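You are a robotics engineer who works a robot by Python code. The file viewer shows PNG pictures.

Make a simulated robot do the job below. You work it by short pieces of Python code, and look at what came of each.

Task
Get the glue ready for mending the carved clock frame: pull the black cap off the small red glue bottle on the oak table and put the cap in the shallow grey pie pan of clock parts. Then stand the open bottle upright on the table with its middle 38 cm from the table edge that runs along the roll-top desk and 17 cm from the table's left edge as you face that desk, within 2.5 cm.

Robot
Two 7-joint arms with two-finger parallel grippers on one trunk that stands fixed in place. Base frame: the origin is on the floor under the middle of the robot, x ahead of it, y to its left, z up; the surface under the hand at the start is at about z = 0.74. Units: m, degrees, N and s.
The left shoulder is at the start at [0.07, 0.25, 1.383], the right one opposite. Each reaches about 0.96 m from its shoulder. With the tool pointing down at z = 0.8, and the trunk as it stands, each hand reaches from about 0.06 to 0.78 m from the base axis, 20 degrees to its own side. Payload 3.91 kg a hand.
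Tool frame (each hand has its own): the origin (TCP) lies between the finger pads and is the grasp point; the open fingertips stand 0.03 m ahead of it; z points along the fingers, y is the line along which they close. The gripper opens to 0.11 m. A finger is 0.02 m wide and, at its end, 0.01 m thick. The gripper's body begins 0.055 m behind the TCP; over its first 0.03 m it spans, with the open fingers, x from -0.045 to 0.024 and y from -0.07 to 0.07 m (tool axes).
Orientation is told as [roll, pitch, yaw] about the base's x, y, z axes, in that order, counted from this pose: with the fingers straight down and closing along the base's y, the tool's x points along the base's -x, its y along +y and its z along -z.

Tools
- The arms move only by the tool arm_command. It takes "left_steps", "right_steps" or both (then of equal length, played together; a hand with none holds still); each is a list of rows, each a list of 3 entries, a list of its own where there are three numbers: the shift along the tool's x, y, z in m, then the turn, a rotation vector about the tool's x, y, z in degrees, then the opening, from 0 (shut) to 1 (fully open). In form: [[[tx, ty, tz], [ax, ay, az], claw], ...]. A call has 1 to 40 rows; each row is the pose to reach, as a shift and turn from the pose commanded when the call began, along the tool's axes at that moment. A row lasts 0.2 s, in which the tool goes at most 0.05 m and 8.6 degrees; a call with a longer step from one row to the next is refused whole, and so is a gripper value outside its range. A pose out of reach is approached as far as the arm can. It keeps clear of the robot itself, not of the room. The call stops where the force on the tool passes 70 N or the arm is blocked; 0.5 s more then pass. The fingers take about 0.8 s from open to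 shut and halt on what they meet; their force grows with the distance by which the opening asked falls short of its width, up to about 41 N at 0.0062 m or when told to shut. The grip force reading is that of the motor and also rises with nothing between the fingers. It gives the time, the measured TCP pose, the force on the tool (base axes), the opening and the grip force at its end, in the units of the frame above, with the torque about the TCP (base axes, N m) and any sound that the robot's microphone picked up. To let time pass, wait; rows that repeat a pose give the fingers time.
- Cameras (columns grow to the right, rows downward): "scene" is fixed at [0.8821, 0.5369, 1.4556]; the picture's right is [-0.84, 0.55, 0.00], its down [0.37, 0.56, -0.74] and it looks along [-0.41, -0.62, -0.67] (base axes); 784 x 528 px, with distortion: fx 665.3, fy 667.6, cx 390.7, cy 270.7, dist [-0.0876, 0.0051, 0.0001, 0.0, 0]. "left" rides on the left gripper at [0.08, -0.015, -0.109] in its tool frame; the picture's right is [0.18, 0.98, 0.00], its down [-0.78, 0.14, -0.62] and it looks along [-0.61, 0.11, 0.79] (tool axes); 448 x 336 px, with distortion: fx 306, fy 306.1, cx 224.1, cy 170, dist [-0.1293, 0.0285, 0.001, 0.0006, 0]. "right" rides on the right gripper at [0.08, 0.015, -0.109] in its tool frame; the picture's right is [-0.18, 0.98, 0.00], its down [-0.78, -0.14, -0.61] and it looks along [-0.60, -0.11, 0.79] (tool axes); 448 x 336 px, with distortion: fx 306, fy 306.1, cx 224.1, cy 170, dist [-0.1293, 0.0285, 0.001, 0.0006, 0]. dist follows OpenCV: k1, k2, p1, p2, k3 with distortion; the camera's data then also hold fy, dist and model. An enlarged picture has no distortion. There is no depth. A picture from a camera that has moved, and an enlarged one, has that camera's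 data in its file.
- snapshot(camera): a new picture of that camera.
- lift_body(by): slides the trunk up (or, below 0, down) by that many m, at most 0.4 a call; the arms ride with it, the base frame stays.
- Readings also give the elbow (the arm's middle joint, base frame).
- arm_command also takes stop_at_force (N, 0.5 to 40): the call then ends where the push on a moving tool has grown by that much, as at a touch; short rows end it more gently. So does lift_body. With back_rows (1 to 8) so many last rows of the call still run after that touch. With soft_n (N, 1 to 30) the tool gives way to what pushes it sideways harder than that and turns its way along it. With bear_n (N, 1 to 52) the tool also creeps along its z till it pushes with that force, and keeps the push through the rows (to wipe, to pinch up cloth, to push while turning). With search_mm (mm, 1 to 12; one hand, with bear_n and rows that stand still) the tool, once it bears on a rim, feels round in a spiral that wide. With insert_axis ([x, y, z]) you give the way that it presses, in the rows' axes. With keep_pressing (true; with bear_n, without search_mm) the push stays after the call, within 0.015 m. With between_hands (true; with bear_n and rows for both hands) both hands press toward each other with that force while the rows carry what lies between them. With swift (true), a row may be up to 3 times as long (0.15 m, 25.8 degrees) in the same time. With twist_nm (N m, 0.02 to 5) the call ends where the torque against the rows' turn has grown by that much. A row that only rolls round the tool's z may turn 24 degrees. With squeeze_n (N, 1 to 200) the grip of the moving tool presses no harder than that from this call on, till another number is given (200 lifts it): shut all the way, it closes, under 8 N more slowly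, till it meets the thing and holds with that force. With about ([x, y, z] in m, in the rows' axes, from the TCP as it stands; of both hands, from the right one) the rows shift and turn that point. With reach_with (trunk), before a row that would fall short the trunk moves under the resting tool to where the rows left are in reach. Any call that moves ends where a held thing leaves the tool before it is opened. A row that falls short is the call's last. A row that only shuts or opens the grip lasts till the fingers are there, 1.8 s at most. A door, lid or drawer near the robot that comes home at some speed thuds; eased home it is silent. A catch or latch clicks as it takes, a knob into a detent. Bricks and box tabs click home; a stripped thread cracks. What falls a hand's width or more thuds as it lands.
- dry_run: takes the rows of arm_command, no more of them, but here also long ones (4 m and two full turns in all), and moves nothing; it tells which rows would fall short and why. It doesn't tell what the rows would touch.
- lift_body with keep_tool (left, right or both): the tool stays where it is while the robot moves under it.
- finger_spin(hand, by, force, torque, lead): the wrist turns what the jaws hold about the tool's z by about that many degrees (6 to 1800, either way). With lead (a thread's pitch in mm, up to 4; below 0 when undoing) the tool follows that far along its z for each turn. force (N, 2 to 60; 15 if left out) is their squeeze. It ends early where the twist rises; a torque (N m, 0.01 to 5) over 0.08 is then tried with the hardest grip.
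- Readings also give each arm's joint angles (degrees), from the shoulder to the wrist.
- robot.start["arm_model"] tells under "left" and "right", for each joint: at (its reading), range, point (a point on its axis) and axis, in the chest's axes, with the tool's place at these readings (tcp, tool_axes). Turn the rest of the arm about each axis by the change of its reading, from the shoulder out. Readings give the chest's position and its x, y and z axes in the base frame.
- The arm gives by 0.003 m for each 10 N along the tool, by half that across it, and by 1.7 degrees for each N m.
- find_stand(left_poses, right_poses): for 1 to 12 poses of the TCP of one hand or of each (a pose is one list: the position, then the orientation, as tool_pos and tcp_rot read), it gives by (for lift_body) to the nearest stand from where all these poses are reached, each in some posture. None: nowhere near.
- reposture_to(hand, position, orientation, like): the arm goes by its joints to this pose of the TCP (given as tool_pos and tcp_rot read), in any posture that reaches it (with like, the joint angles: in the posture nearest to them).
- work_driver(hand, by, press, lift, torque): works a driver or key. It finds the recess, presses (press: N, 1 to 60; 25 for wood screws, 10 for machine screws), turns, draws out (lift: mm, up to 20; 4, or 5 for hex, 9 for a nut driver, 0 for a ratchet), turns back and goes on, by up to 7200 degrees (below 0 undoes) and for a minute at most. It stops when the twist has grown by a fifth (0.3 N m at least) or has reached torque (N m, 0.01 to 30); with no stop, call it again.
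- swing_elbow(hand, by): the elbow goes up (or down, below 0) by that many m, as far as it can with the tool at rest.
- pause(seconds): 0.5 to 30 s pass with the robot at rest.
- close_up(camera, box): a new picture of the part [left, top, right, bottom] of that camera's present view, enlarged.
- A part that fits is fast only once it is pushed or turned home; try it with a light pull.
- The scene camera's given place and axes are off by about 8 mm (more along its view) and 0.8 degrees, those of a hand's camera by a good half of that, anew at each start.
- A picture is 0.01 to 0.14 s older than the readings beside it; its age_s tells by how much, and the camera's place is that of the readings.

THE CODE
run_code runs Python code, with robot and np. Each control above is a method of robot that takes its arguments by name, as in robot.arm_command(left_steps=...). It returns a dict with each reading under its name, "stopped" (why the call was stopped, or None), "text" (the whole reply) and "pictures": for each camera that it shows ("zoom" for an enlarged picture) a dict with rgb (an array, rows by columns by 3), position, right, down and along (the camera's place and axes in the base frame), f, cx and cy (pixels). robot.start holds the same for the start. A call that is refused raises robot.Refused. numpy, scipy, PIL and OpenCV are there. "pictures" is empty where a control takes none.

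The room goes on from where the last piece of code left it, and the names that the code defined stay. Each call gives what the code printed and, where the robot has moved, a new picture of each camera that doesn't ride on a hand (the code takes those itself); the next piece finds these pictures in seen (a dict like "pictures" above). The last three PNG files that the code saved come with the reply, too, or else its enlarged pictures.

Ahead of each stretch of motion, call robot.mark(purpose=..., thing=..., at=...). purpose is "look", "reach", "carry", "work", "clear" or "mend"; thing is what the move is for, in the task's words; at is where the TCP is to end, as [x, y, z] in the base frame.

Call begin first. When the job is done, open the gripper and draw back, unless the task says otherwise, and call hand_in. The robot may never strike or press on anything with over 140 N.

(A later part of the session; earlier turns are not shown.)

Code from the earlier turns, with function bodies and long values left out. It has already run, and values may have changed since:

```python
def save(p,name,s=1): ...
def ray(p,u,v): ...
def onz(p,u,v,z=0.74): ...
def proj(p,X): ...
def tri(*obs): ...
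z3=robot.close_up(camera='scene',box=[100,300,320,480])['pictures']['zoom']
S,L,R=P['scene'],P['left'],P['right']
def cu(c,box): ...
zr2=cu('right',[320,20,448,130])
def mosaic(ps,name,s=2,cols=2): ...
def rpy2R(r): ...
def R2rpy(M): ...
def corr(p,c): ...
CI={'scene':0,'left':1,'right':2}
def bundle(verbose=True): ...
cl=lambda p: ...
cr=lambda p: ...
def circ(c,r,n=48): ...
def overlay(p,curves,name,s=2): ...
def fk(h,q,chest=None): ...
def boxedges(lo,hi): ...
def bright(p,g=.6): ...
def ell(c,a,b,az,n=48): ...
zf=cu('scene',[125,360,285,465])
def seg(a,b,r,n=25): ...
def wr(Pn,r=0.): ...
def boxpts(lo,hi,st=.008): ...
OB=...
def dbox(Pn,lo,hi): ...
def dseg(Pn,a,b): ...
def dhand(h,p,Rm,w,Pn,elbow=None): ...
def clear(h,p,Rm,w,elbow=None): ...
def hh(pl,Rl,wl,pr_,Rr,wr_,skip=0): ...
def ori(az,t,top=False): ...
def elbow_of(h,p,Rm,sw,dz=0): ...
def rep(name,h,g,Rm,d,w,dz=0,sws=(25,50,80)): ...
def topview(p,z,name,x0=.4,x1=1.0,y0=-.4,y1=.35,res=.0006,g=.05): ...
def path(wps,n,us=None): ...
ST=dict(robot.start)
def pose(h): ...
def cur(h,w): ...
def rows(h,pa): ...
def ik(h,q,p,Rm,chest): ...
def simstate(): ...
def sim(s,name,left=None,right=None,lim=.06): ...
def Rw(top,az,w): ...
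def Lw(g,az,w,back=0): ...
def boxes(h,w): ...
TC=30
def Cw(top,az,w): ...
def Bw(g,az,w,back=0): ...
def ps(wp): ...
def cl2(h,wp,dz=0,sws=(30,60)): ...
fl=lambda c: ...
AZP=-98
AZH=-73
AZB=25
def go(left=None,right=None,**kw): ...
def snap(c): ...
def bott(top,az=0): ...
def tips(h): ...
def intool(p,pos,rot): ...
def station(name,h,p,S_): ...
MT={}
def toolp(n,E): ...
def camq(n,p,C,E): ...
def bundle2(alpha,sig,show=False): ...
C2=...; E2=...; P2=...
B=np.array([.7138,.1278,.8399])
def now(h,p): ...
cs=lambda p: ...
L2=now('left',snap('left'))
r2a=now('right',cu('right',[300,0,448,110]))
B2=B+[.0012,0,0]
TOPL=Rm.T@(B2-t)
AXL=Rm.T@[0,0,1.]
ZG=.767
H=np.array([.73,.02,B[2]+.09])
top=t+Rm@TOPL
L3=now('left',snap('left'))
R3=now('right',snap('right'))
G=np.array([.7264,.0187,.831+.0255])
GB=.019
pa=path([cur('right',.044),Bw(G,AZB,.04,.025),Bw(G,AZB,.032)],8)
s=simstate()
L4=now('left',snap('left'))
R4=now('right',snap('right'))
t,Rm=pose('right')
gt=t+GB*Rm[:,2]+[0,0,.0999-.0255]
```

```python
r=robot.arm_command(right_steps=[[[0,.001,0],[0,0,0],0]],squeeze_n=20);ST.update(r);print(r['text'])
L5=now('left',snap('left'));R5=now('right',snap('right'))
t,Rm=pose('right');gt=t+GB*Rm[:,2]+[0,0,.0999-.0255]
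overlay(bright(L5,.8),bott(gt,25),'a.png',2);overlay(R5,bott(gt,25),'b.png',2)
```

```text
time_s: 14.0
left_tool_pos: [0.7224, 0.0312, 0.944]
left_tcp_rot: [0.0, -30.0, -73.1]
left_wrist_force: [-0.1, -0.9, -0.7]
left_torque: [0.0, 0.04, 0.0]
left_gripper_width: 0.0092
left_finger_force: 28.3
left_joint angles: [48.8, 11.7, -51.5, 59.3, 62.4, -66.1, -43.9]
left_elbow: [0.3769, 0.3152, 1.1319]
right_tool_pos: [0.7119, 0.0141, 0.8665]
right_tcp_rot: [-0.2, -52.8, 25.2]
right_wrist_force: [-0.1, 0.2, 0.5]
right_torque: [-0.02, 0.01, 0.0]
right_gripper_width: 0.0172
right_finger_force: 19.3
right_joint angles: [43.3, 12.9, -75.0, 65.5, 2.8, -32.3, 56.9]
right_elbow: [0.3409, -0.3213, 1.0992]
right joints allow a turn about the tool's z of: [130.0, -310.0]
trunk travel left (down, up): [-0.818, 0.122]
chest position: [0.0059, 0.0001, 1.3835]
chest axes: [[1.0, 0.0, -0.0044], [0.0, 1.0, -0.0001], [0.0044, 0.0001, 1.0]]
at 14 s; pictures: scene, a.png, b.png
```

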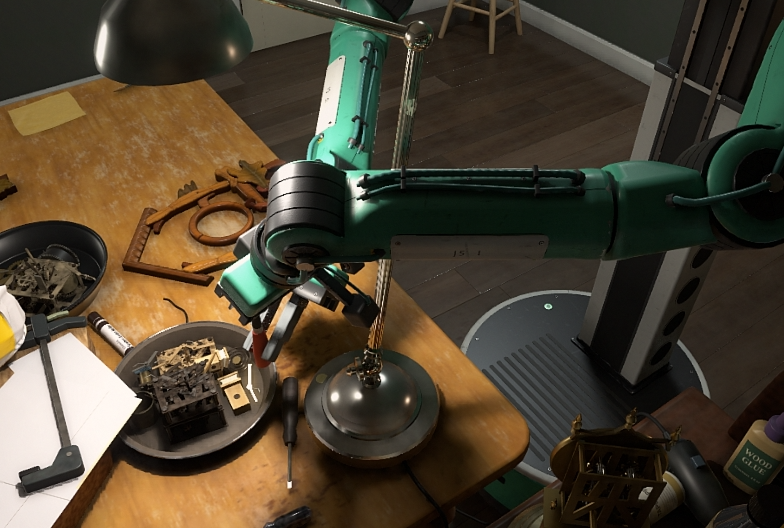

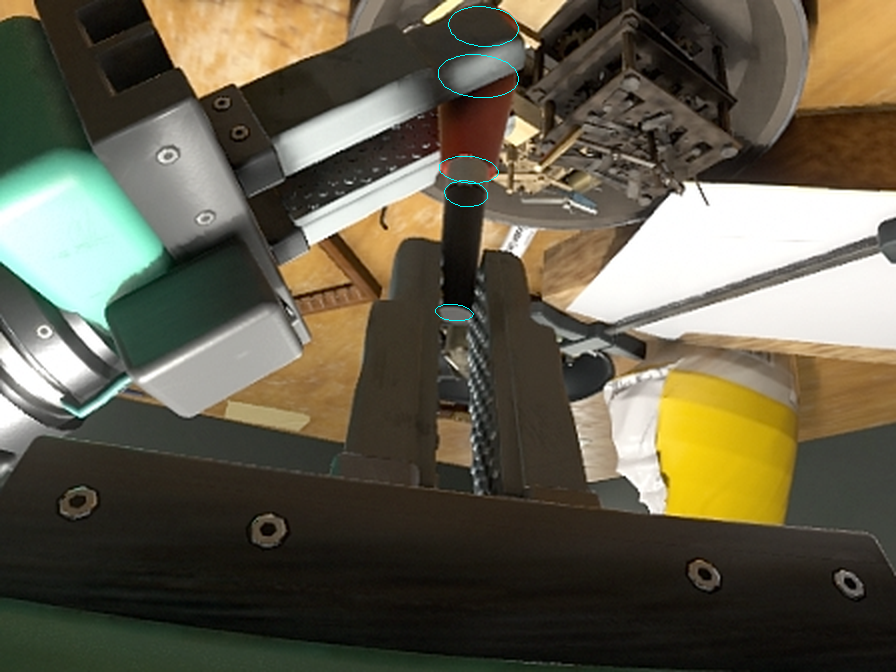

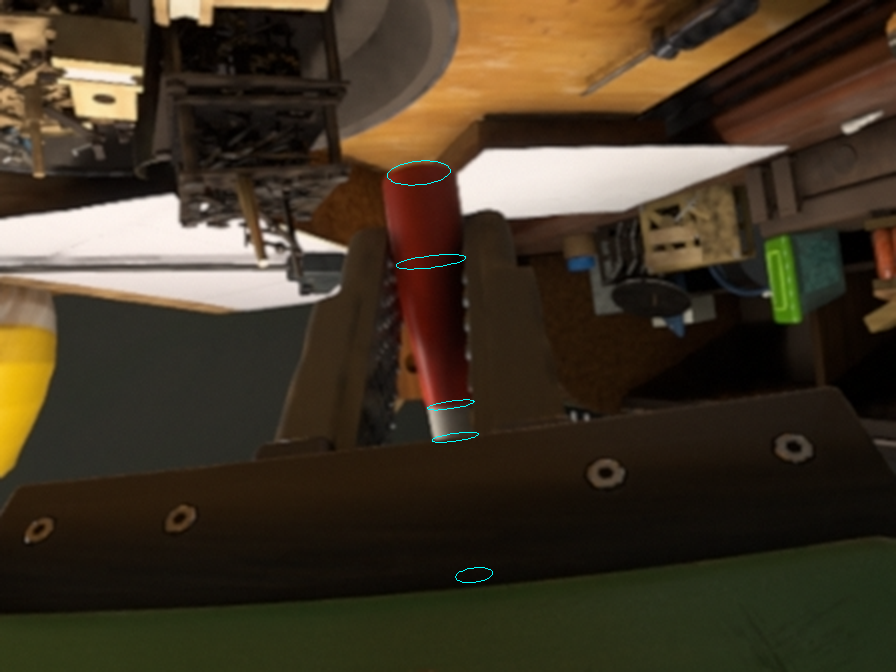

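```python
t,Rm=pose('right');BOT_R=Rm.T@(GB*Rm[:,2]-[0,0,.0250]);AXR=Rm.T@[0,0,1.]
t0,Rl0=pose('left')
robot.mark(purpose='work',thing='black cap',at=[float(x) for x in t0+[0,0,.042]])
r=go(left=[(t0+[0,0,d],Rl0,0) for d in (.002,.005,.008,.011,.014)])
if r['stopped'] is None and np.linalg.norm(r['left_wrist_force'])<3 and r['left_gripper_width']>.008:
    r=go(left=[(t0+[0,0,d],Rl0,0) for d in (.019,.027,.036,.042)])
L6=now('left',snap('left'));R6=now('right',snap('right'))
t,Rm=pose('right');gt=t+GB*Rm[:,2]+[0,0,.0999-.0255]
overlay(bright(L6,.8),bott(gt,25)[:4],'a.png',3);overlay(R6,bott(gt,25)[:4],'b.png',2)
```

```text
time_s: 15.4
left_tool_pos: [0.7244, 0.0301, 0.9582]
left_tcp_rot: [0.2, -30.1, -73.1]
left_wrist_force: [0.3, -0.6, 0.6]
left_torque: [-0.02, -0.01, -0.01]
left_gripper_width: 0.0092
left_finger_force: 27.9
left_joint angles: [49.4, 12.2, -51.3, 60.8, 62.3, -67.4, -42.7]
left_elbow: [0.3783, 0.3185, 1.1384]
right_tool_pos: [0.7111, 0.014, 0.8673]
right_tcp_rot: [-0.3, -52.8, 25.2]
right_wrist_force: [-0.4, 0.5, -0.3]
right_torque: [0.01, -0.03, -0.01]
right_gripper_width: 0.0172
right_finger_force: 19.4
right_joint angles: [43.4, 13.0, -75.0, 65.5, 2.9, -32.3, 56.8]
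right_elbow: [0.3409, -0.3213, 1.0992]
left joints allow a turn about the tool's z of: [130.0, -240.0]
trunk travel left (down, up): [-0.818, 0.122]
chest position: [0.0059, 0.0001, 1.3835]
chest axes: [[1.0, 0.0, -0.0044], [0.0, 1.0, -0.0001], [0.0044, 0.0001, 1.0]]
heard: pop
time_s: 16.7
left_tool_pos: [0.7224, 0.032, 0.9862]
left_tcp_rot: [0.2, -30.0, -73.0]
left_wrist_force: [-0.1, 0.2, 0.1]
left_torque: [-0.05, -0.02, 0.05]
left_gripper_width: 0.0092
left_finger_force: 27.3
left_joint angles: [50.3, 13.4, -50.8, 64.8, 62.3, -70.2, -40.0]
left_elbow: [0.3755, 0.3268, 1.1422]
right_tool_pos: [0.7111, 0.014, 0.8672]
right_tcp_rot: [-0.3, -52.8, 25.2]
right_wrist_force: [-0.1, -0.3, 0.4]
right_torque: [-0.05, 0.0, 0.02]
right_gripper_width: 0.0172
right_finger_force: 19.5
right_joint angles: [43.4, 13.0, -75.0, 65.5, 2.9, -32.3, 56.8]
right_elbow: [0.3409, -0.3213, 1.0992]
left joints allow a turn about the tool's z of: [130.0, -230.0]
trunk travel left (down, up): [-0.818, 0.122]
chest position: [0.0059, 0.0001, 1.3834]
chest axes: [[1.0, 0.0, -0.0044], [0.0, 1.0, -0.0002], [0.0044, 0.0002, 1.0]]
at 17 s; pictures: scene, a.png, b.png
```

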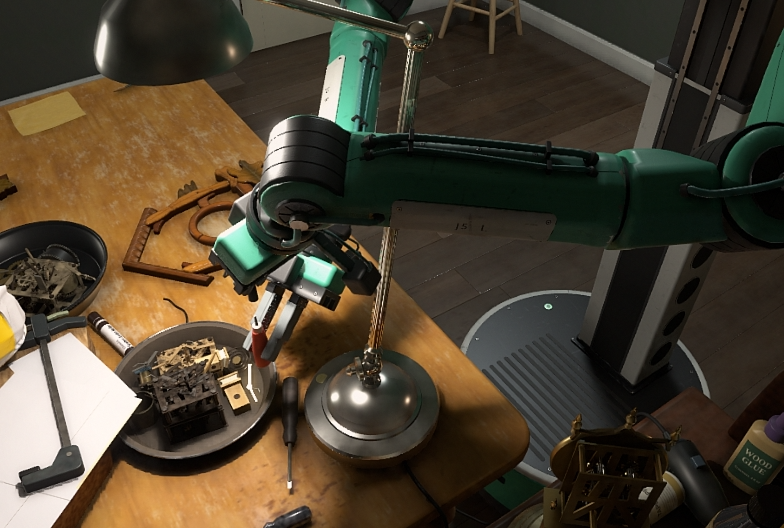

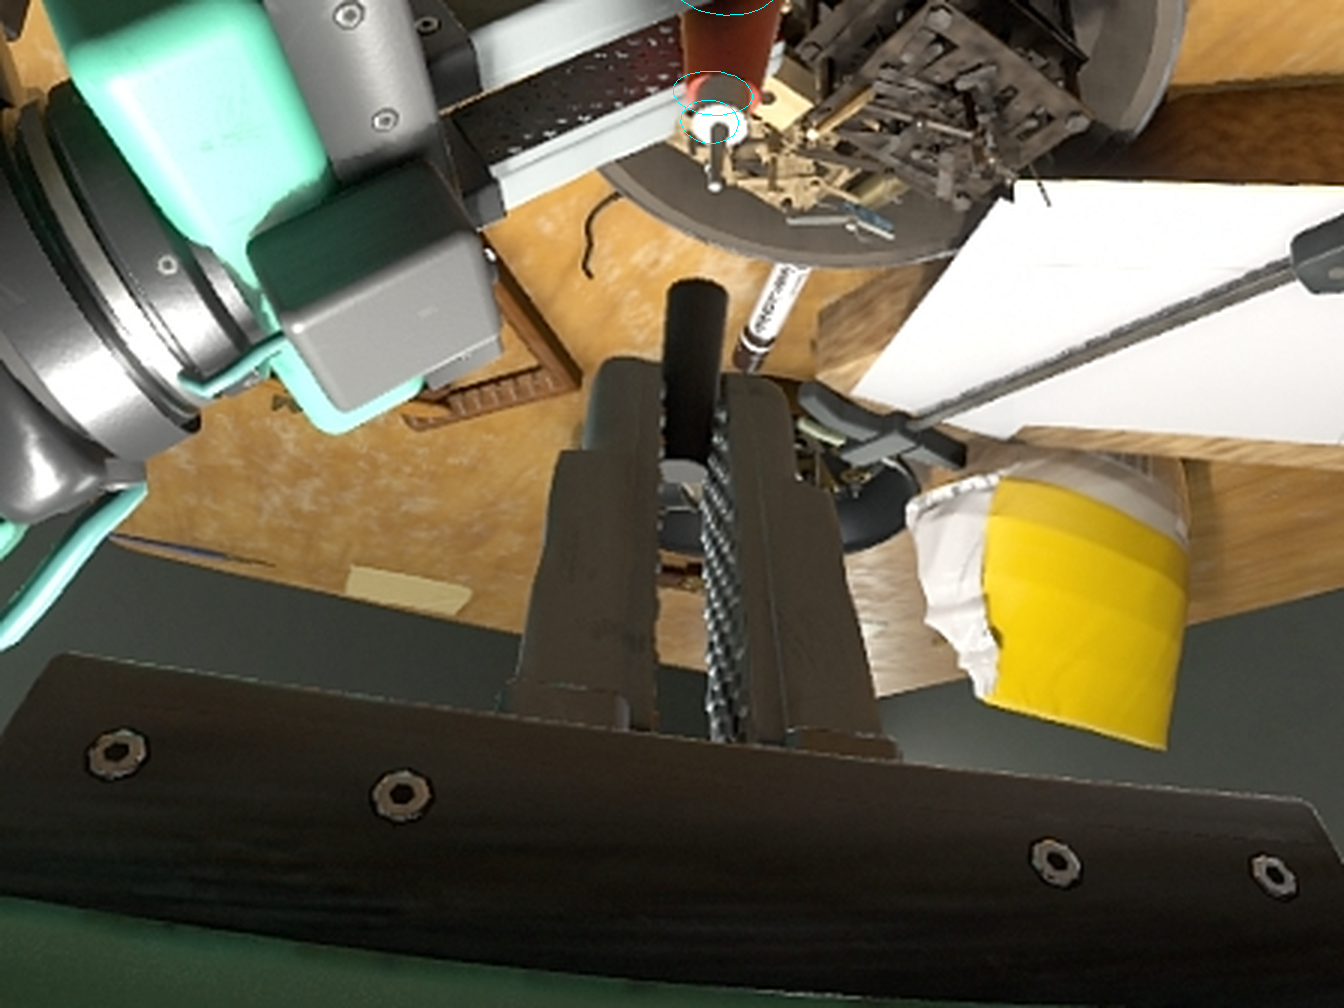

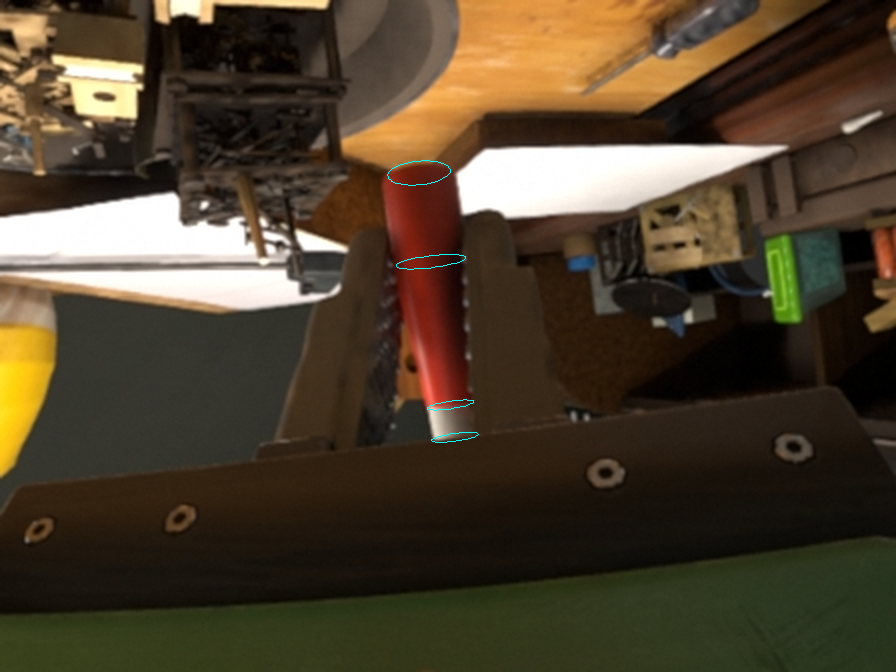

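```python
for k in ('pan','parts','lbase','pole'): OB[k][:,:3]+=[.0018,-.0006,-.0008]
SPOT=np.array([.7625,.0218,.743]);CL=.0345;DZ=-.10;AZT=5
TGT=np.array([.629,-.126,.740])
def capw(bot,az,w): return list(np.array(bot)+[0,0,CL]-ori(az,TC)@TOPL)+[az,TC,w]
def botw(bot,az,w): return list(np.array(bot)-ori(az,52.8)@BOT_R)+[az,52.8,w]
pl=path([cur('left',0),capw([.748,.026,.932],AZH,0),capw(SPOT+[-.002,.003,.04-DZ],AZH,0)],12,[0,.45,1])
prr=path([cur('right',0),botw([.69,-.045,.842],16,0),botw(TGT+[0,0,.033-DZ],AZT,0)],12)
s=simstate();sim(s,'apart',[(p,Rr,.01) for p,Rr,w in pl],[(p,Rr,.017) for p,Rr,w in prr])
for i in range(4):
    s['chest']=s['chest']+[0,0,DZ/4]
    for h_ in ('left','right'): s[h_]['pose']=(s[h_]['pose'][0]+[0,0,DZ/4],)+tuple(s[h_]['pose'][1:])
    sim(s,'low',[s['left']['pose']]*2,[s['right']['pose']]*2)
sim(s,'place',left=path([capw(SPOT+[-.002,.003,.04],AZH,.01),capw(SPOT,AZH,.015)],5))
print(robot.dry_run(left_steps=rows('left',pl),right_steps=rows('right',prr))['text'])
w=capw(SPOT,AZH,0);print(robot.find_stand(left_poses=[[float(x) for x in w[:3]]+[0,-30,AZH]])['text'])
```

```text
apart {'l:pole': (0.058, 0), 'l:shade': (0.056, 0), 'r:pole': (0.035, 0), 'r:parts': (0.057, 0), 'hands': (0.031, 0)}
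    left [ 53.   6. -50.  44.  65. -64. -53.] elbow [0.3966 0.2786 1.1533] step 0.011 0.0
    right [ 30.  31. -65.  96.  -9. -56.  70.] elbow [ 0.2528 -0.4402  1.0821] step 0.019 2.3
low {'l:parts': (0.059, 0)}
    left [ 53.   6. -50.  44.  65. -64. -53.] elbow [0.3966 0.2786 1.1283] step 0.000 0.0
    right [ 30.  31. -65.  96.  -9. -56.  70.] elbow [ 0.2528 -0.4402  1.0571] step 0.000 0.0
low {'l:parts': (0.036, 0)}
    left [ 53.   6. -50.  44.  65. -64. -53.] elbow [0.3966 0.2786 1.1033] step 0.000 0.0
    right [ 30.  31. -65.  96.  -9. -56.  70.] elbow [ 0.2528 -0.4402  1.0321] step 0.000 0.0
low {'l:pole': (0.056, 0), 'l:pan': (0.057, 0), 'l:parts': (0.016, 0)}
    left [ 53.   6. -50.  44.  65. -64. -53.] elbow [0.3966 0.2786 1.0783] step 0.000 0.0
    right [ 30.  31. -65.  96.  -9. -56.  70.] elbow [ 0.2528 -0.4402  1.0071] step 0.000 0.0
low {'l:pole': (0.042, 0), 'l:pan': (0.032, 0), 'l:parts': (0.009, 0), 'l:driver': (0.05, 0), 'l:table': (0.059, 0), 'r:frame': (0.059, 0), 'r:table': (0.042, 0)}
    left [ 53.   6. -50.  44.  65. -64. -53.] elbow [0.3966 0.2786 1.0533] step 0.000 0.0
    right [ 30.  31. -65.  96.  -9. -56.  70.] elbow [ 0.2528 -0.4402  0.9821] step 0.000 0.0
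place {'l:pole': (0.027, 4), 'l:lbase': (0.044, 4), 'l:pan': (0.004, 4), 'l:parts': (0.004, 4), 'l:driver': (0.026, 4), 'l:table': (0.019, 4)}
    left [ 53.   2. -49.  34.  66. -59. -60.] elbow [0.3981 0.252  1.0535] step 0.010 0.0
every row is in reach
by: -0.4
at 17 s; pictures: scene
```

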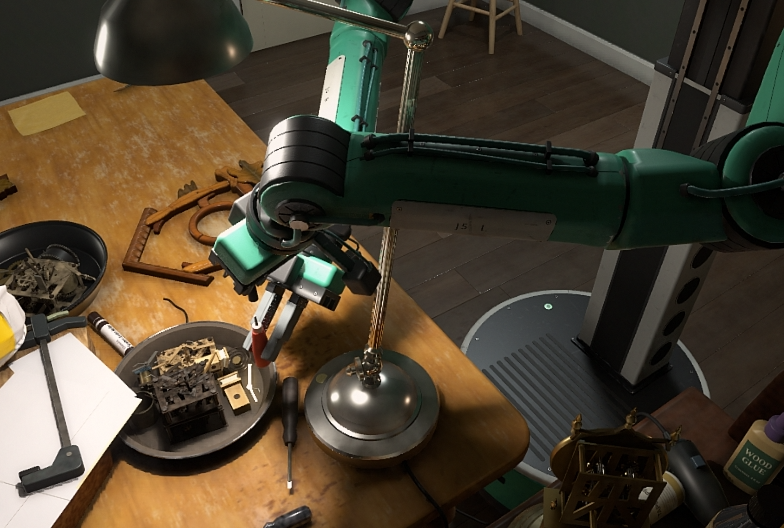

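```python
rod=tri((cs(z3),416,146),(camq('r0',zr2,C2,E2),410,305.5),(L3,810/3,248/3));print('rod tip',rod)
print('mv corner',tri((cs(zf),921/2,332/2),(R3,594/3,190/3)),tri((cs(zf),977/2,490/2),(R3,592/3,86/3)))
print(robot.dry_run(left_steps=rows('left',pl+path([capw(SPOT+[-.002,.003,.04-DZ],AZH,0),capw(SPOT+[0,0,-.008-DZ],AZH,0)],5)))['text'])
```

```text
rod tip (array([ 0.7713, -0.0166,  0.8411]), [0.0006, 0.0001, 0.0006])
mv corner (array([0.7893, 0.0155, 0.8086]), [0.0015, 0.0015]) (array([0.7885, 0.0189, 0.7781]), [0.0015, 0.0015])
every row is in reach
at 17 s; pictures: scene
```

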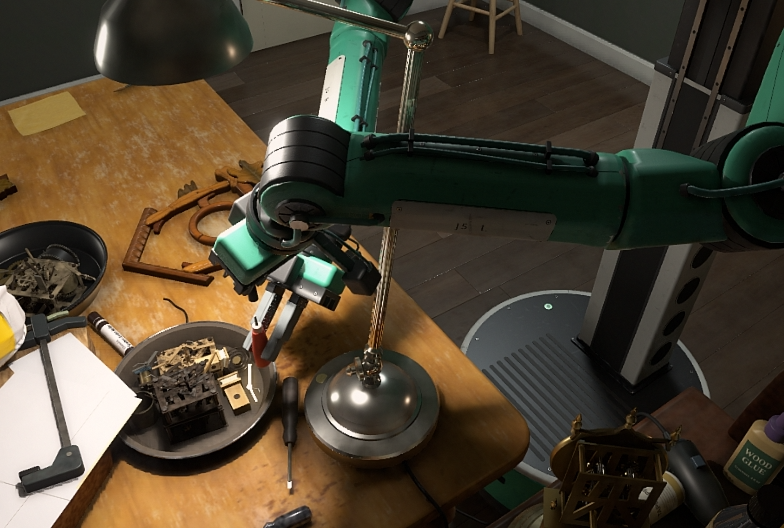

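```python
OB['rod']=seg([.785,-.03,.81],rod[0],.003,8)
robot.mark(purpose='carry',thing='black cap',at=[float(x) for x in capw(SPOT,AZH,0)[:3]])
r=go(pl,prr);print('aim',pl[-1][0],prr[-1][0])
ok=r['stopped'] is None
for h_,w in (('left',.01),('right',.017)):
    t,Rm=pose(h_);c=clear(h_,t+[0,0,DZ],Rm,w,np.array(ST[h_+'_elbow'])+[0,0,DZ]);print(h_,c);ok&=min(c.values())>.006
if ok:
    r=robot.lift_body(by=DZ);ST.update(r);print(r['text'])
L7=now('left',snap('left'));R7=now('right',snap('right'))
def capc():
    t,Rm=pose('left');top=t+Rm@TOPL;return top,top-CL*(Rm@AXL)
print(capc())
cc=[circ(capc()[0],.0046),circ(capc()[1],.0057),circ(SPOT,.0057),circ([.8063,-.0476,.743],.09)]
overlay(bright(L7,.7),cc,'a.png',3);overlay(R7,cc,'b.png',3)
```

```text
time_s: 19.6
left_tool_pos: [0.7568, 0.0352, 0.9293]
left_tcp_rot: [0.1, -30.0, -73.6]
left_wrist_force: [0.2, 0.7, 0.3]
left_torque: [0.0, 0.01, -0.01]
left_gripper_width: 0.0092
left_finger_force: 27.6
left_joint angles: [52.3, 7.0, -49.8, 45.5, 64.5, -64.2, -52.9]
left_elbow: [0.3949, 0.2821, 1.1494]
right_tool_pos: [0.6141, -0.1295, 0.9076]
right_tcp_rot: [0.5, -53.0, 4.7]
right_wrist_force: [0.3, -0.2, -0.7]
right_torque: [-0.02, 0.03, 0.01]
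right_gripper_width: 0.0172
right_finger_force: 20.2
right_joint angles: [29.7, 31.5, -65.7, 97.2, -9.6, -56.1, 71.1]
right_elbow: [0.2484, -0.4437, 1.0837]
left joints allow a turn about the tool's z of: [120.0, -240.0]
right joints allow a turn about the tool's z of: [160.0, -310.0]
trunk travel left (down, up): [-0.818, 0.122]
chest position: [0.0057, -0.002, 1.3828]
chest axes: [[1.0, 0.0, -0.0041], [0.0, 1.0, 0.0004], [0.0041, -0.0004, 1.0]]
aim [0.7571 0.0356 0.9308] [ 0.6139 -0.1274  0.9095]
left {'pole': 0.041, 'shade': 0.17, 'lbase': 0.066, 'clock': 0.084, 'jar': 0.154, 'pan': 0.031, 'parts': 0.009, 'frame': 0.22, 'driver': 0.049, 'side': 0.145, 'rod': 0.039, 'table': 0.057}
right {'pole': 0.145, 'shade': 0.29, 'lbase': 0.108, 'clock': 0.403, 'jar': 0.428, 'pan': 0.071, 'parts': 0.111, 'frame': 0.056, 'driver': 0.119, 'side': 0.492, 'rod': 0.16, 'table': 0.04}
time_s: 21.4
left_tool_pos: [0.7558, 0.0351, 0.8303]
left_tcp_rot: [0.2, -30.0, -73.6]
left_wrist_force: [0.2, 0.8, -0.7]
left_torque: [-0.02, 0.03, 0.03]
left_gripper_width: 0.0092
left_finger_force: 27.9
left_joint angles: [52.7, 7.3, -51.0, 45.5, 65.5, -63.7, -52.7]
left_elbow: [0.3915, 0.2842, 1.0539]
right_tool_pos: [0.613, -0.1287, 0.8078]
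right_tcp_rot: [0.4, -53.0, 4.7]
right_wrist_force: [0.1, 0.4, 0.3]
right_torque: [0.01, -0.01, -0.03]
right_gripper_width: 0.0172
right_finger_force: 19.6
right_joint angles: [30.3, 31.6, -66.4, 97.1, -9.5, -56.1, 71.7]
right_elbow: [0.2509, -0.4451, 0.9838]
trunk travel left (down, up): [-0.718, 0.222]
chest position: [0.0052, -0.0014, 1.2835]
chest axes: [[1.0, 0.0, -0.0039], [0.0, 1.0, 0.0004], [0.0039, -0.0004, 1.0]]
(array([0.7591, 0.0243, 0.817 ]), array([0.7592, 0.0242, 0.7825]))
at 21 s; pictures: scene, a.png, b.png
```

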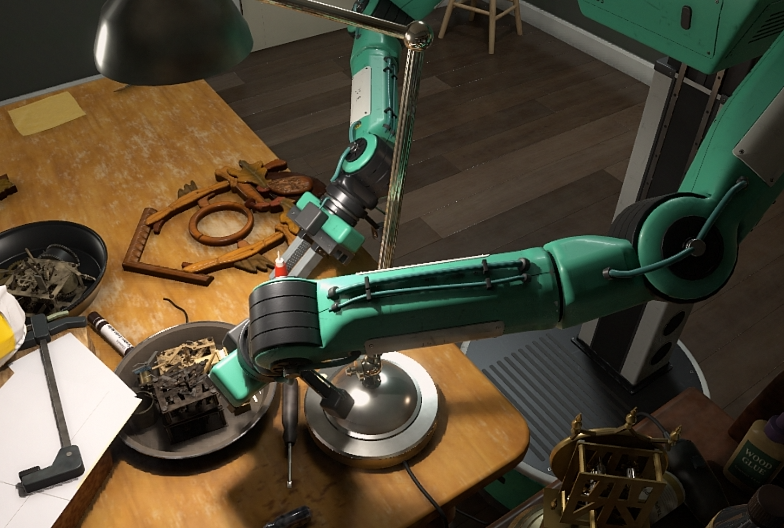

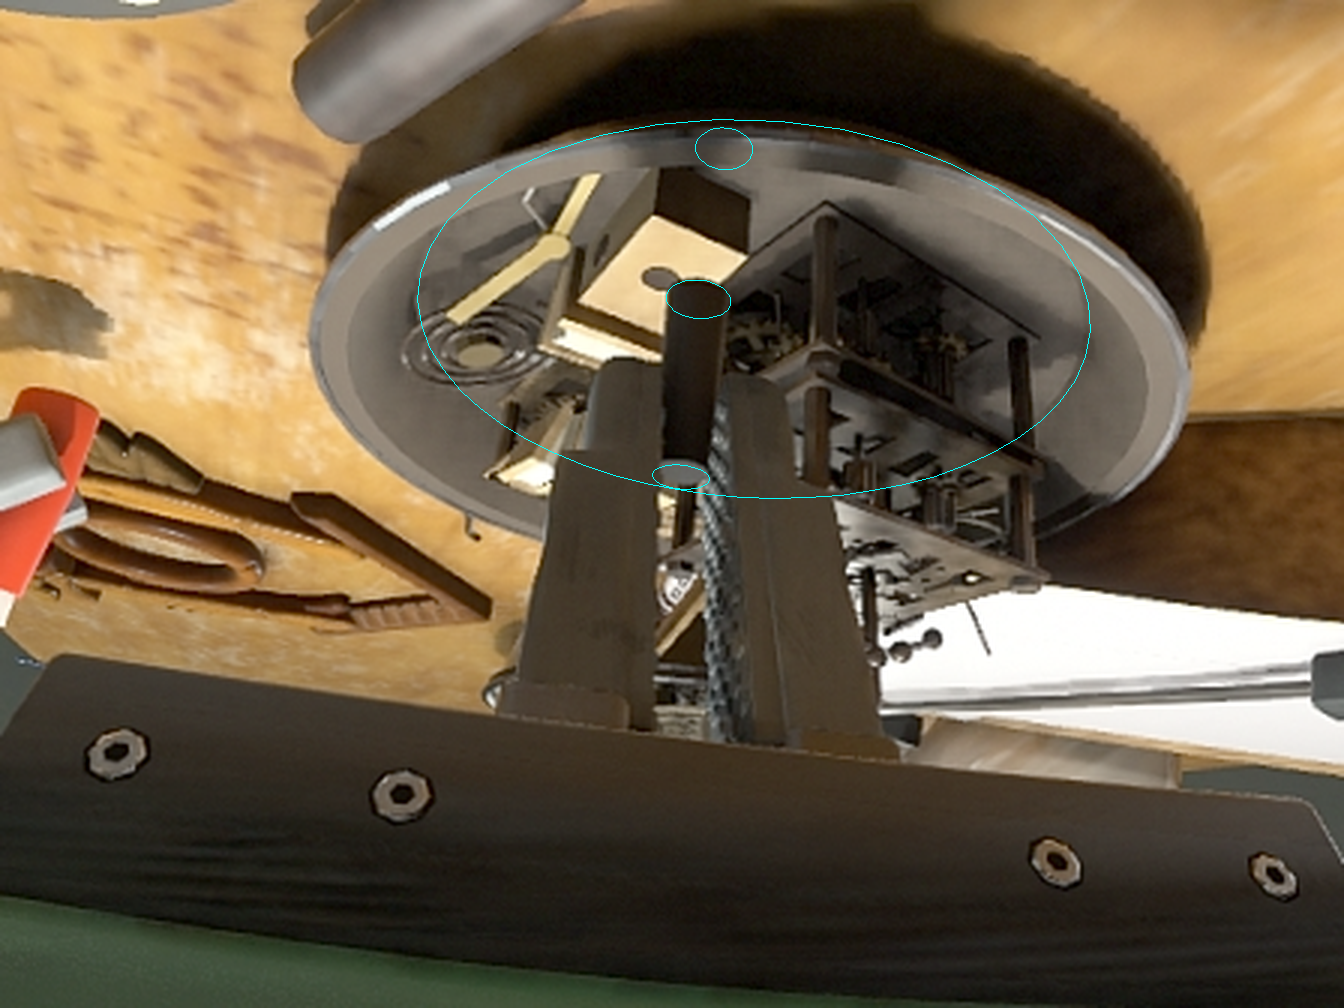

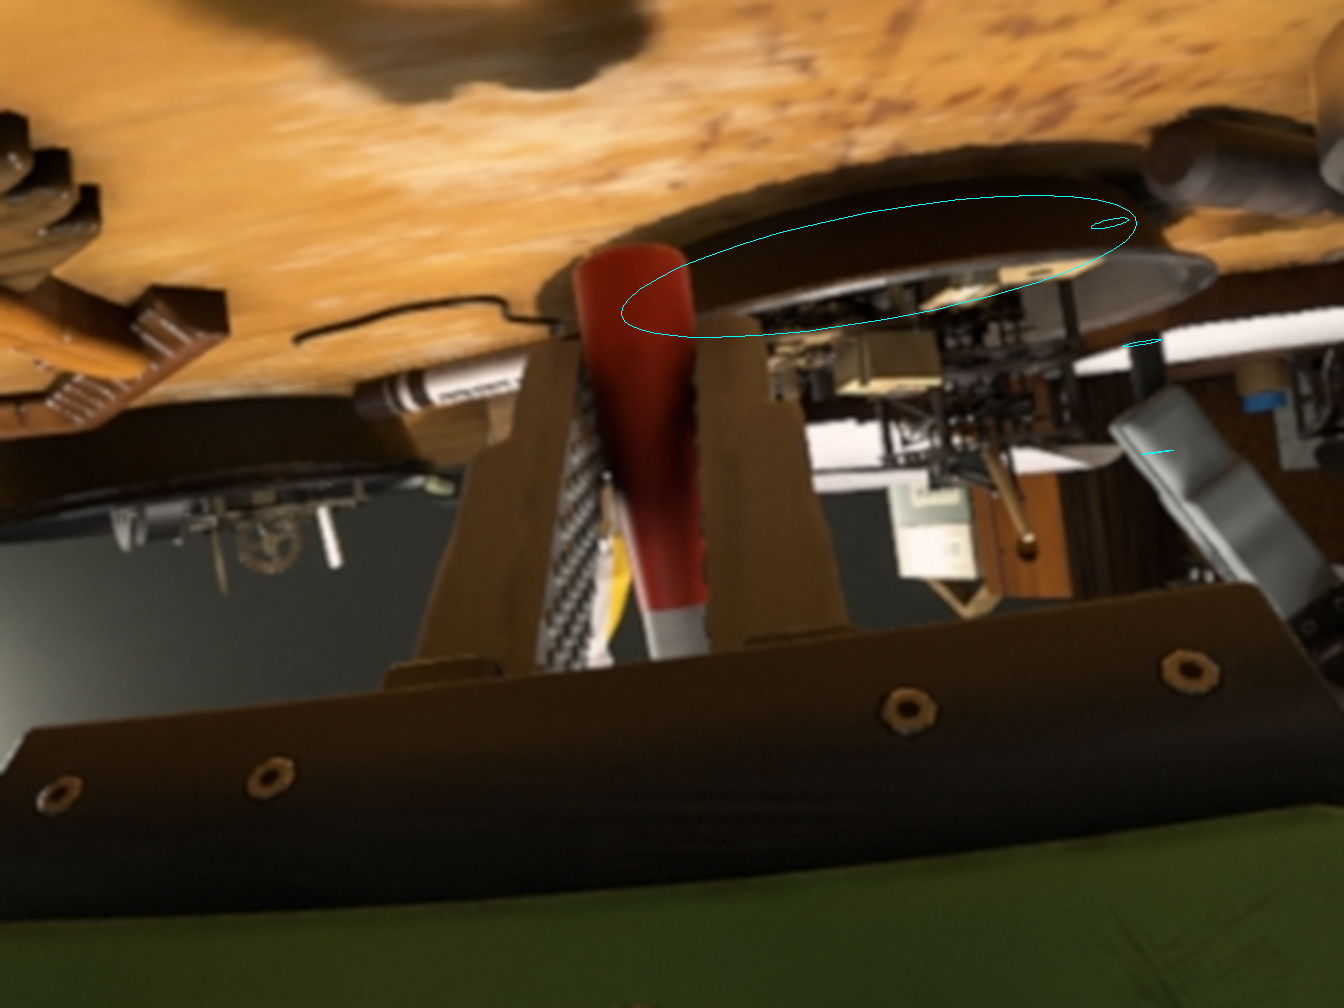

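```python
for k,(u,v) in {'bc1':(655,215),'bc2':(749,254),'hole':(658,278),'coil':(481,355)}.items():
    print(k,onz(L7,(u-1)/3,(v-1)/3,P2[k][2])-P2[k])
print(onz(L7,826/3,200/3,.7436))
l7=now('left',cu('left',[0,110,70,225]));t,Rm=pose('right');bb=t+Rm@BOT_R;print(bb,Rm@AXR)
overlay(l7,bott(bb+[0,0,.0999],5)[:4],'a.png',2)
s7=cs(cu('scene',[255,190,400,300]));overlay(s7,bott(bb+[0,0,.0999],5)[:4],'b.png',2)
```

```text
bc1 [ 0.0004 -0.0001  0.    ]
bc2 [-0.0006  0.0015  0.    ]
hole [-0.0008 -0.      0.    ]
coil [0.     0.0007 0.    ]
[0.7877 0.0206 0.7436]
[ 0.6282 -0.1272  0.7714] [-0.0029 -0.0066  1.    ]
at 21 s; pictures: a.png, b.png
```

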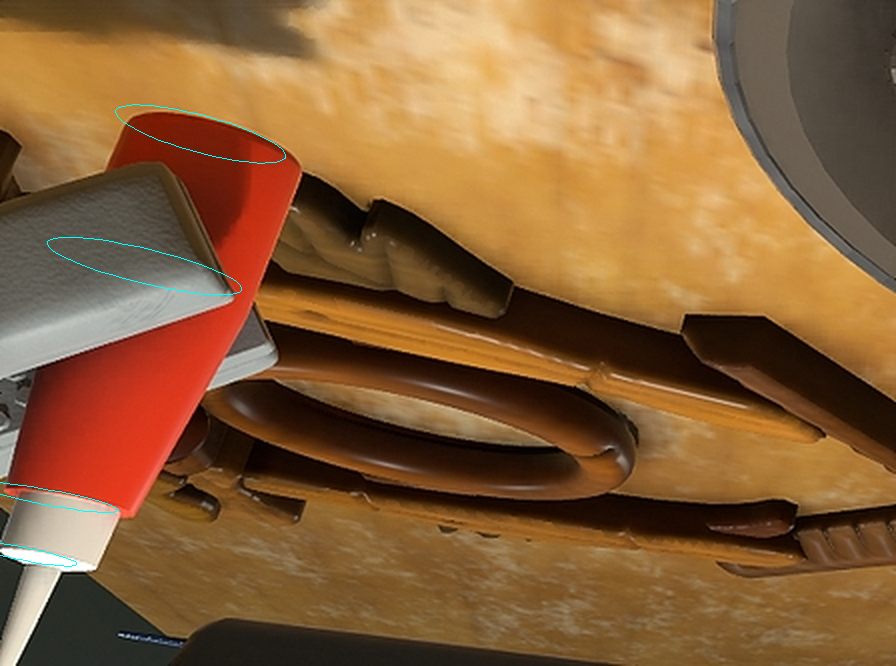

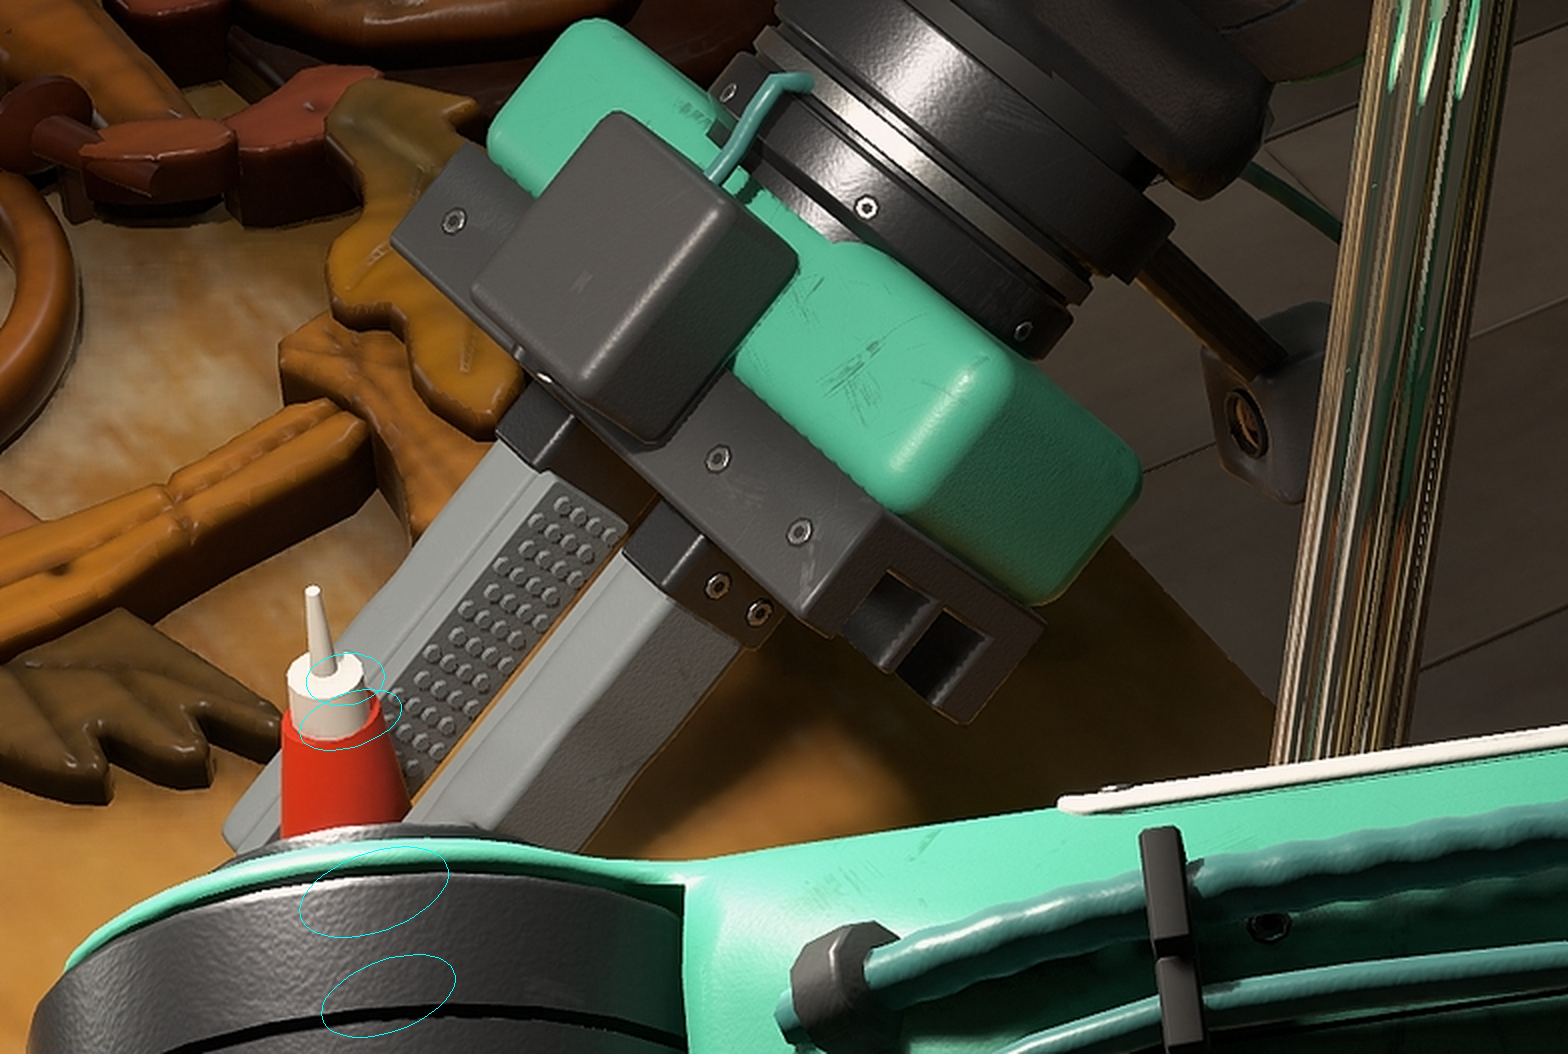

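```python
SPOT=np.array([.7622,.022,.7418])
pa=path([cur('left',0),capw(SPOT+[-.0005,.0005,.018],AZH,0),capw(SPOT,AZH,0)],10)
robot.mark(purpose='carry',thing='black cap',at=[float(x) for x in pa[-1][0]])
r=go(left=pa,stop_at_force=2.5);print(capc())
L8=now('left',snap('left'));r8=now('right',cu('right',[310,50,430,140]))
save(bright(L8,.6),'a.png',3);save(bright(r8,.7),'b.png',2)
```

```text
time_s: 24.1
left_tool_pos: [0.7605, 0.032, 0.7911]
left_tcp_rot: [-0.5, -30.0, -72.7]
left_wrist_force: [-0.2, 0.2, 2.3]
left_torque: [-0.05, -0.04, -0.01]
left_gripper_width: 0.0092
left_finger_force: 28.1
left_joint angles: [52.9, 3.2, -49.9, 35.1, 66.5, -59.9, -59.0]
left_elbow: [0.3937, 0.2566, 1.0514]
right_tool_pos: [0.6149, -0.1281, 0.8092]
right_tcp_rot: [0.5, -53.0, 4.7]
right_wrist_force: [0.2, 0.0, -0.1]
right_torque: [-0.05, -0.02, 0.0]
right_gripper_width: 0.0172
right_finger_force: 19.3
right_joint angles: [30.2, 31.6, -66.4, 97.0, -9.6, -56.0, 71.7]
right_elbow: [0.2509, -0.4451, 0.9838]
left joints allow a turn about the tool's z of: [110.0, -240.0]
trunk travel left (down, up): [-0.719, 0.221]
chest position: [0.0053, -0.0017, 1.2835]
chest axes: [[1.0, -0.0001, -0.004], [0.0001, 1.0, 0.0006], [0.004, -0.0006, 1.0]]
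stopped in row 10 (left hand): the force on the tool changed by as much as was asked; the commanded pose now lies on the row's line, as far along as the tool got
(array([0.7638, 0.0212, 0.7778]), array([0.7635, 0.021 , 0.7433]))
at 24 s; pictures: scene, a.png, b.png
```

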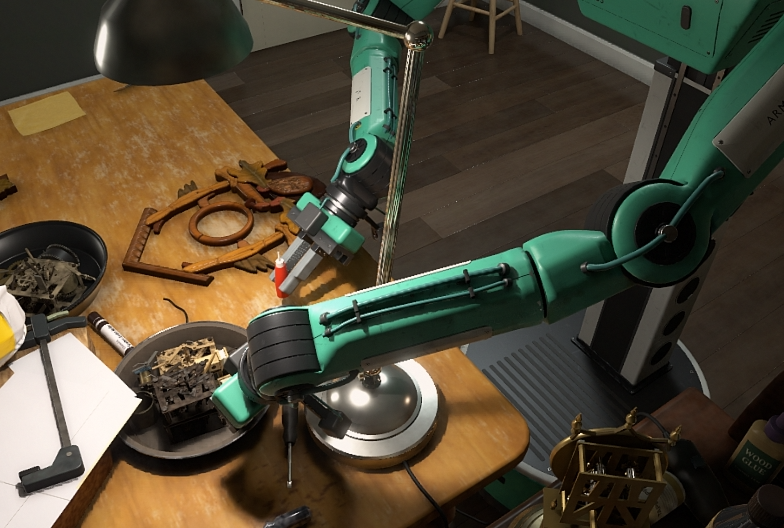

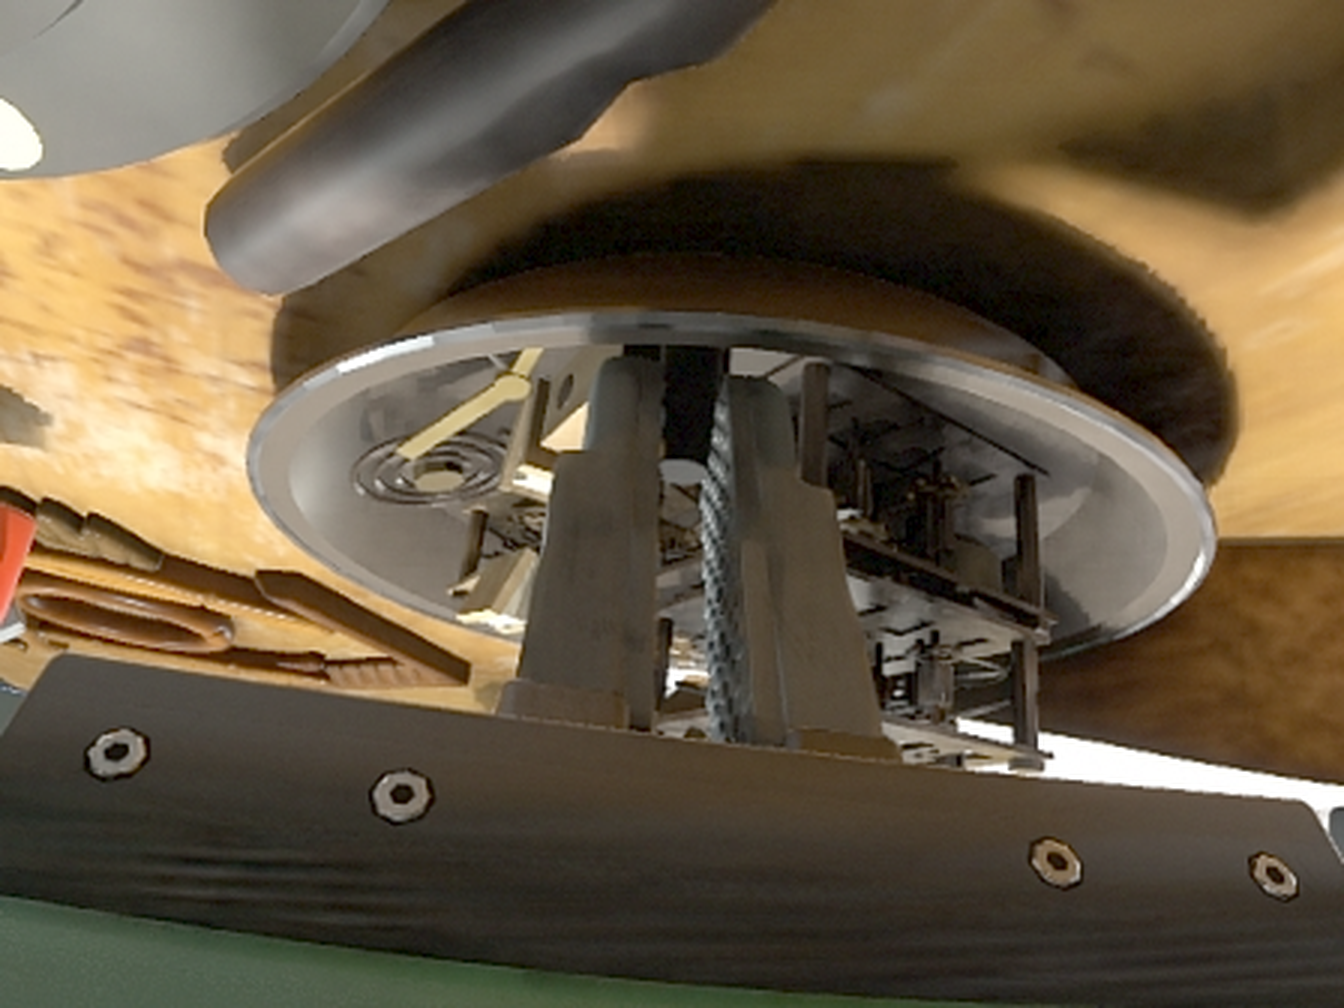

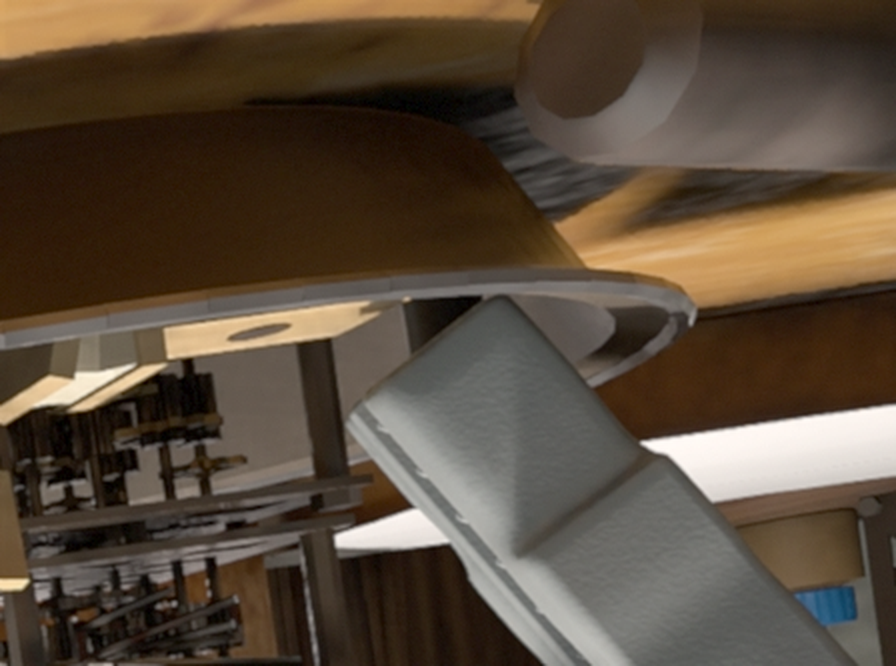

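```python
t0,Rl0=pose('left');c0=cur('left',.015)
print(clear('left',t0,Rl0,.015,np.array(ST['left_elbow'])))
for end in ([.735,.11,.89,-73,30,.03],[.73,.13,.9,-73,22,.03],[.725,.10,.91,-73,25,.03]):
    pa=path([c0,list(t0-.035*Rl0[:,2])+c0[3:],end],10)
    s=simstate();sim(s,str(end),left=pa,lim=.08)
    p,Rr,w=pa[-1];e=fk('left',s['left']['q'],s['chest'])[2][3]
    print('  sight',[round(float(dhand('left',p,Rr,w,np.linspace(X,S['position'],100),e).min()),3) for X in ([.763,.021,.765],[.629,-.126,.74])])
```

```text
{'pole': 0.029, 'shade': 0.204, 'lbase': 0.046, 'clock': 0.097, 'jar': 0.154, 'pan': 0.006, 'parts': 0.003, 'frame': 0.211, 'driver': 0.028, 'side': 0.165, 'rod': 0.044, 'table': 0.019}
[0.735, 0.11, 0.89, -73, 30, 0.03] {'l:pole': (0.029, 0), 'l:lbase': (0.048, 0), 'l:clock': (0.041, 9), 'l:pan': (0.006, 0), 'l:parts': (0.004, 0), 'l:driver': (0.029, 0), 'l:side': (0.078, 9), 'l:rod': (0.048, 0), 'l:table': (0.023, 0)}
    left [ 51.  19. -48.  63.  67. -72. -48.] elbow [0.3749 0.3644 1.052 ] step 0.016 0.1
  sight [0.0, -0.009]
[0.73, 0.13, 0.9, -73, 22, 0.03] {'l:pole': (0.029, 0), 'l:lbase': (0.048, 0), 'l:clock': (0.045, 9), 'l:pan': (0.006, 0), 'l:parts': (0.004, 0), 'l:driver': (0.03, 0), 'l:rod': (0.049, 0), 'l:table': (0.024, 0)}
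    left [ 53.  20. -51.  64.  64. -77. -44.] elbow [0.3825 0.3725 1.0669] step 0.019 1.9
  sight [0.002, -0.014]
[0.725, 0.1, 0.91, -73, 25, 0.03] {'l:pole': (0.029, 0), 'l:lbase': (0.048, 0), 'l:clock': (0.057, 7), 'l:pan': (0.006, 0), 'l:parts': (0.004, 0), 'l:driver': (0.029, 0), 'l:rod': (0.048, 0), 'l:table': (0.024, 0)}
    left [ 53.  19. -51.  66.  64. -76. -42.] elbow [0.3825 0.364  1.0621] step 0.018 1.2
  sight [0.015, -0.017]
at 24 s; pictures: none, as the robot has not moved
```

```python
for end in ([.725,.13,.88,-80,20,.03],[.72,.135,.885,-85,20,.03],[.73,.15,.89,-80,15,.03],[.72,.11,1.0,-73,28,.03]):
    pa=path([c0,list(t0-.035*Rl0[:,2])+c0[3:],end],10)
    s=simstate();sim(s,str(end),left=pa,lim=.08)
    p,Rr,w=pa[-1];e=fk('left',s['left']['q'],s['chest'])[2][3]
    print('  sight',[round(float(dhand('left',p,Rr,w,np.linspace(X,S['position'],100),e).min()),3) for X in ([.763,.021,.765],[.629,-.126,.74])],fl((clear('left',p,Rr,w,e),0)))
```

```text
[0.725, 0.13, 0.88, -80, 20, 0.03] {'l:pole': (0.029, 0), 'l:lbase': (0.048, 0), 'l:clock': (0.046, 9), 'l:pan': (0.006, 0), 'l:parts': (0.004, 0), 'l:driver': (0.03, 0), 'l:rod': (0.048, 0), 'l:table': (0.024, 0)}
    left [ 54.  19. -53.  61.  65. -78. -52.] elbow [0.3851 0.3648 1.0664] step 0.018 3.0
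  sight [0.001, -0.019] ({'pole': 0.052, 'clock': 0.046}, 0)
[0.72, 0.135, 0.885, -85, 20, 0.03] {'l:pole': (0.029, 0), 'l:lbase': (0.048, 0), 'l:clock': (0.043, 9), 'l:pan': (0.006, 0), 'l:parts': (0.004, 0), 'l:driver': (0.03, 0), 'l:rod': (0.049, 0), 'l:table': (0.024, 0)}
    left [ 54.  20. -53.  61.  67. -80. -57.] elbow [0.3852 0.3696 1.0691] step 0.020 3.8
  sight [0.004, -0.017] ({'pole': 0.05, 'clock': 0.043}, 0)
[0.73, 0.15, 0.89, -80, 15, 0.03] {'l:pole': (0.029, 0), 'l:lbase': (0.049, 0), 'l:clock': (0.045, 9), 'l:pan': (0.006, 0), 'l:parts': (0.004, 0), 'l:driver': (0.03, 0), 'l:rod': (0.049, 0), 'l:table': (0.024, 0)}
    left [ 56.  20. -55.  60.  63. -81. -51.] elbow [0.3924 0.3684 1.0794] step 0.021 3.9
  sight [-0.003, -0.025] ({'pole': 0.067, 'clock': 0.045}, 0)
[0.72, 0.11, 1.0, -73, 28, 0.03] {'l:pole': (0.028, 0), 'l:lbase': (0.049, 0), 'l:clock': (0.057, 6), 'l:pan': (0.005, 0), 'l:parts': (0.004, 0), 'l:driver': (0.03, 0), 'l:rod': (0.051, 0), 'l:table': (0.026, 0)}
    left [ 56.  23. -47.  75.  68. -82. -37.] elbow [0.3885 0.3885 1.0862] step 0.029 0.5
  sight [0.051, -0.009] ({'clock': 0.064}, 0)
at 24 s; pictures: none, as the robot has not moved
```

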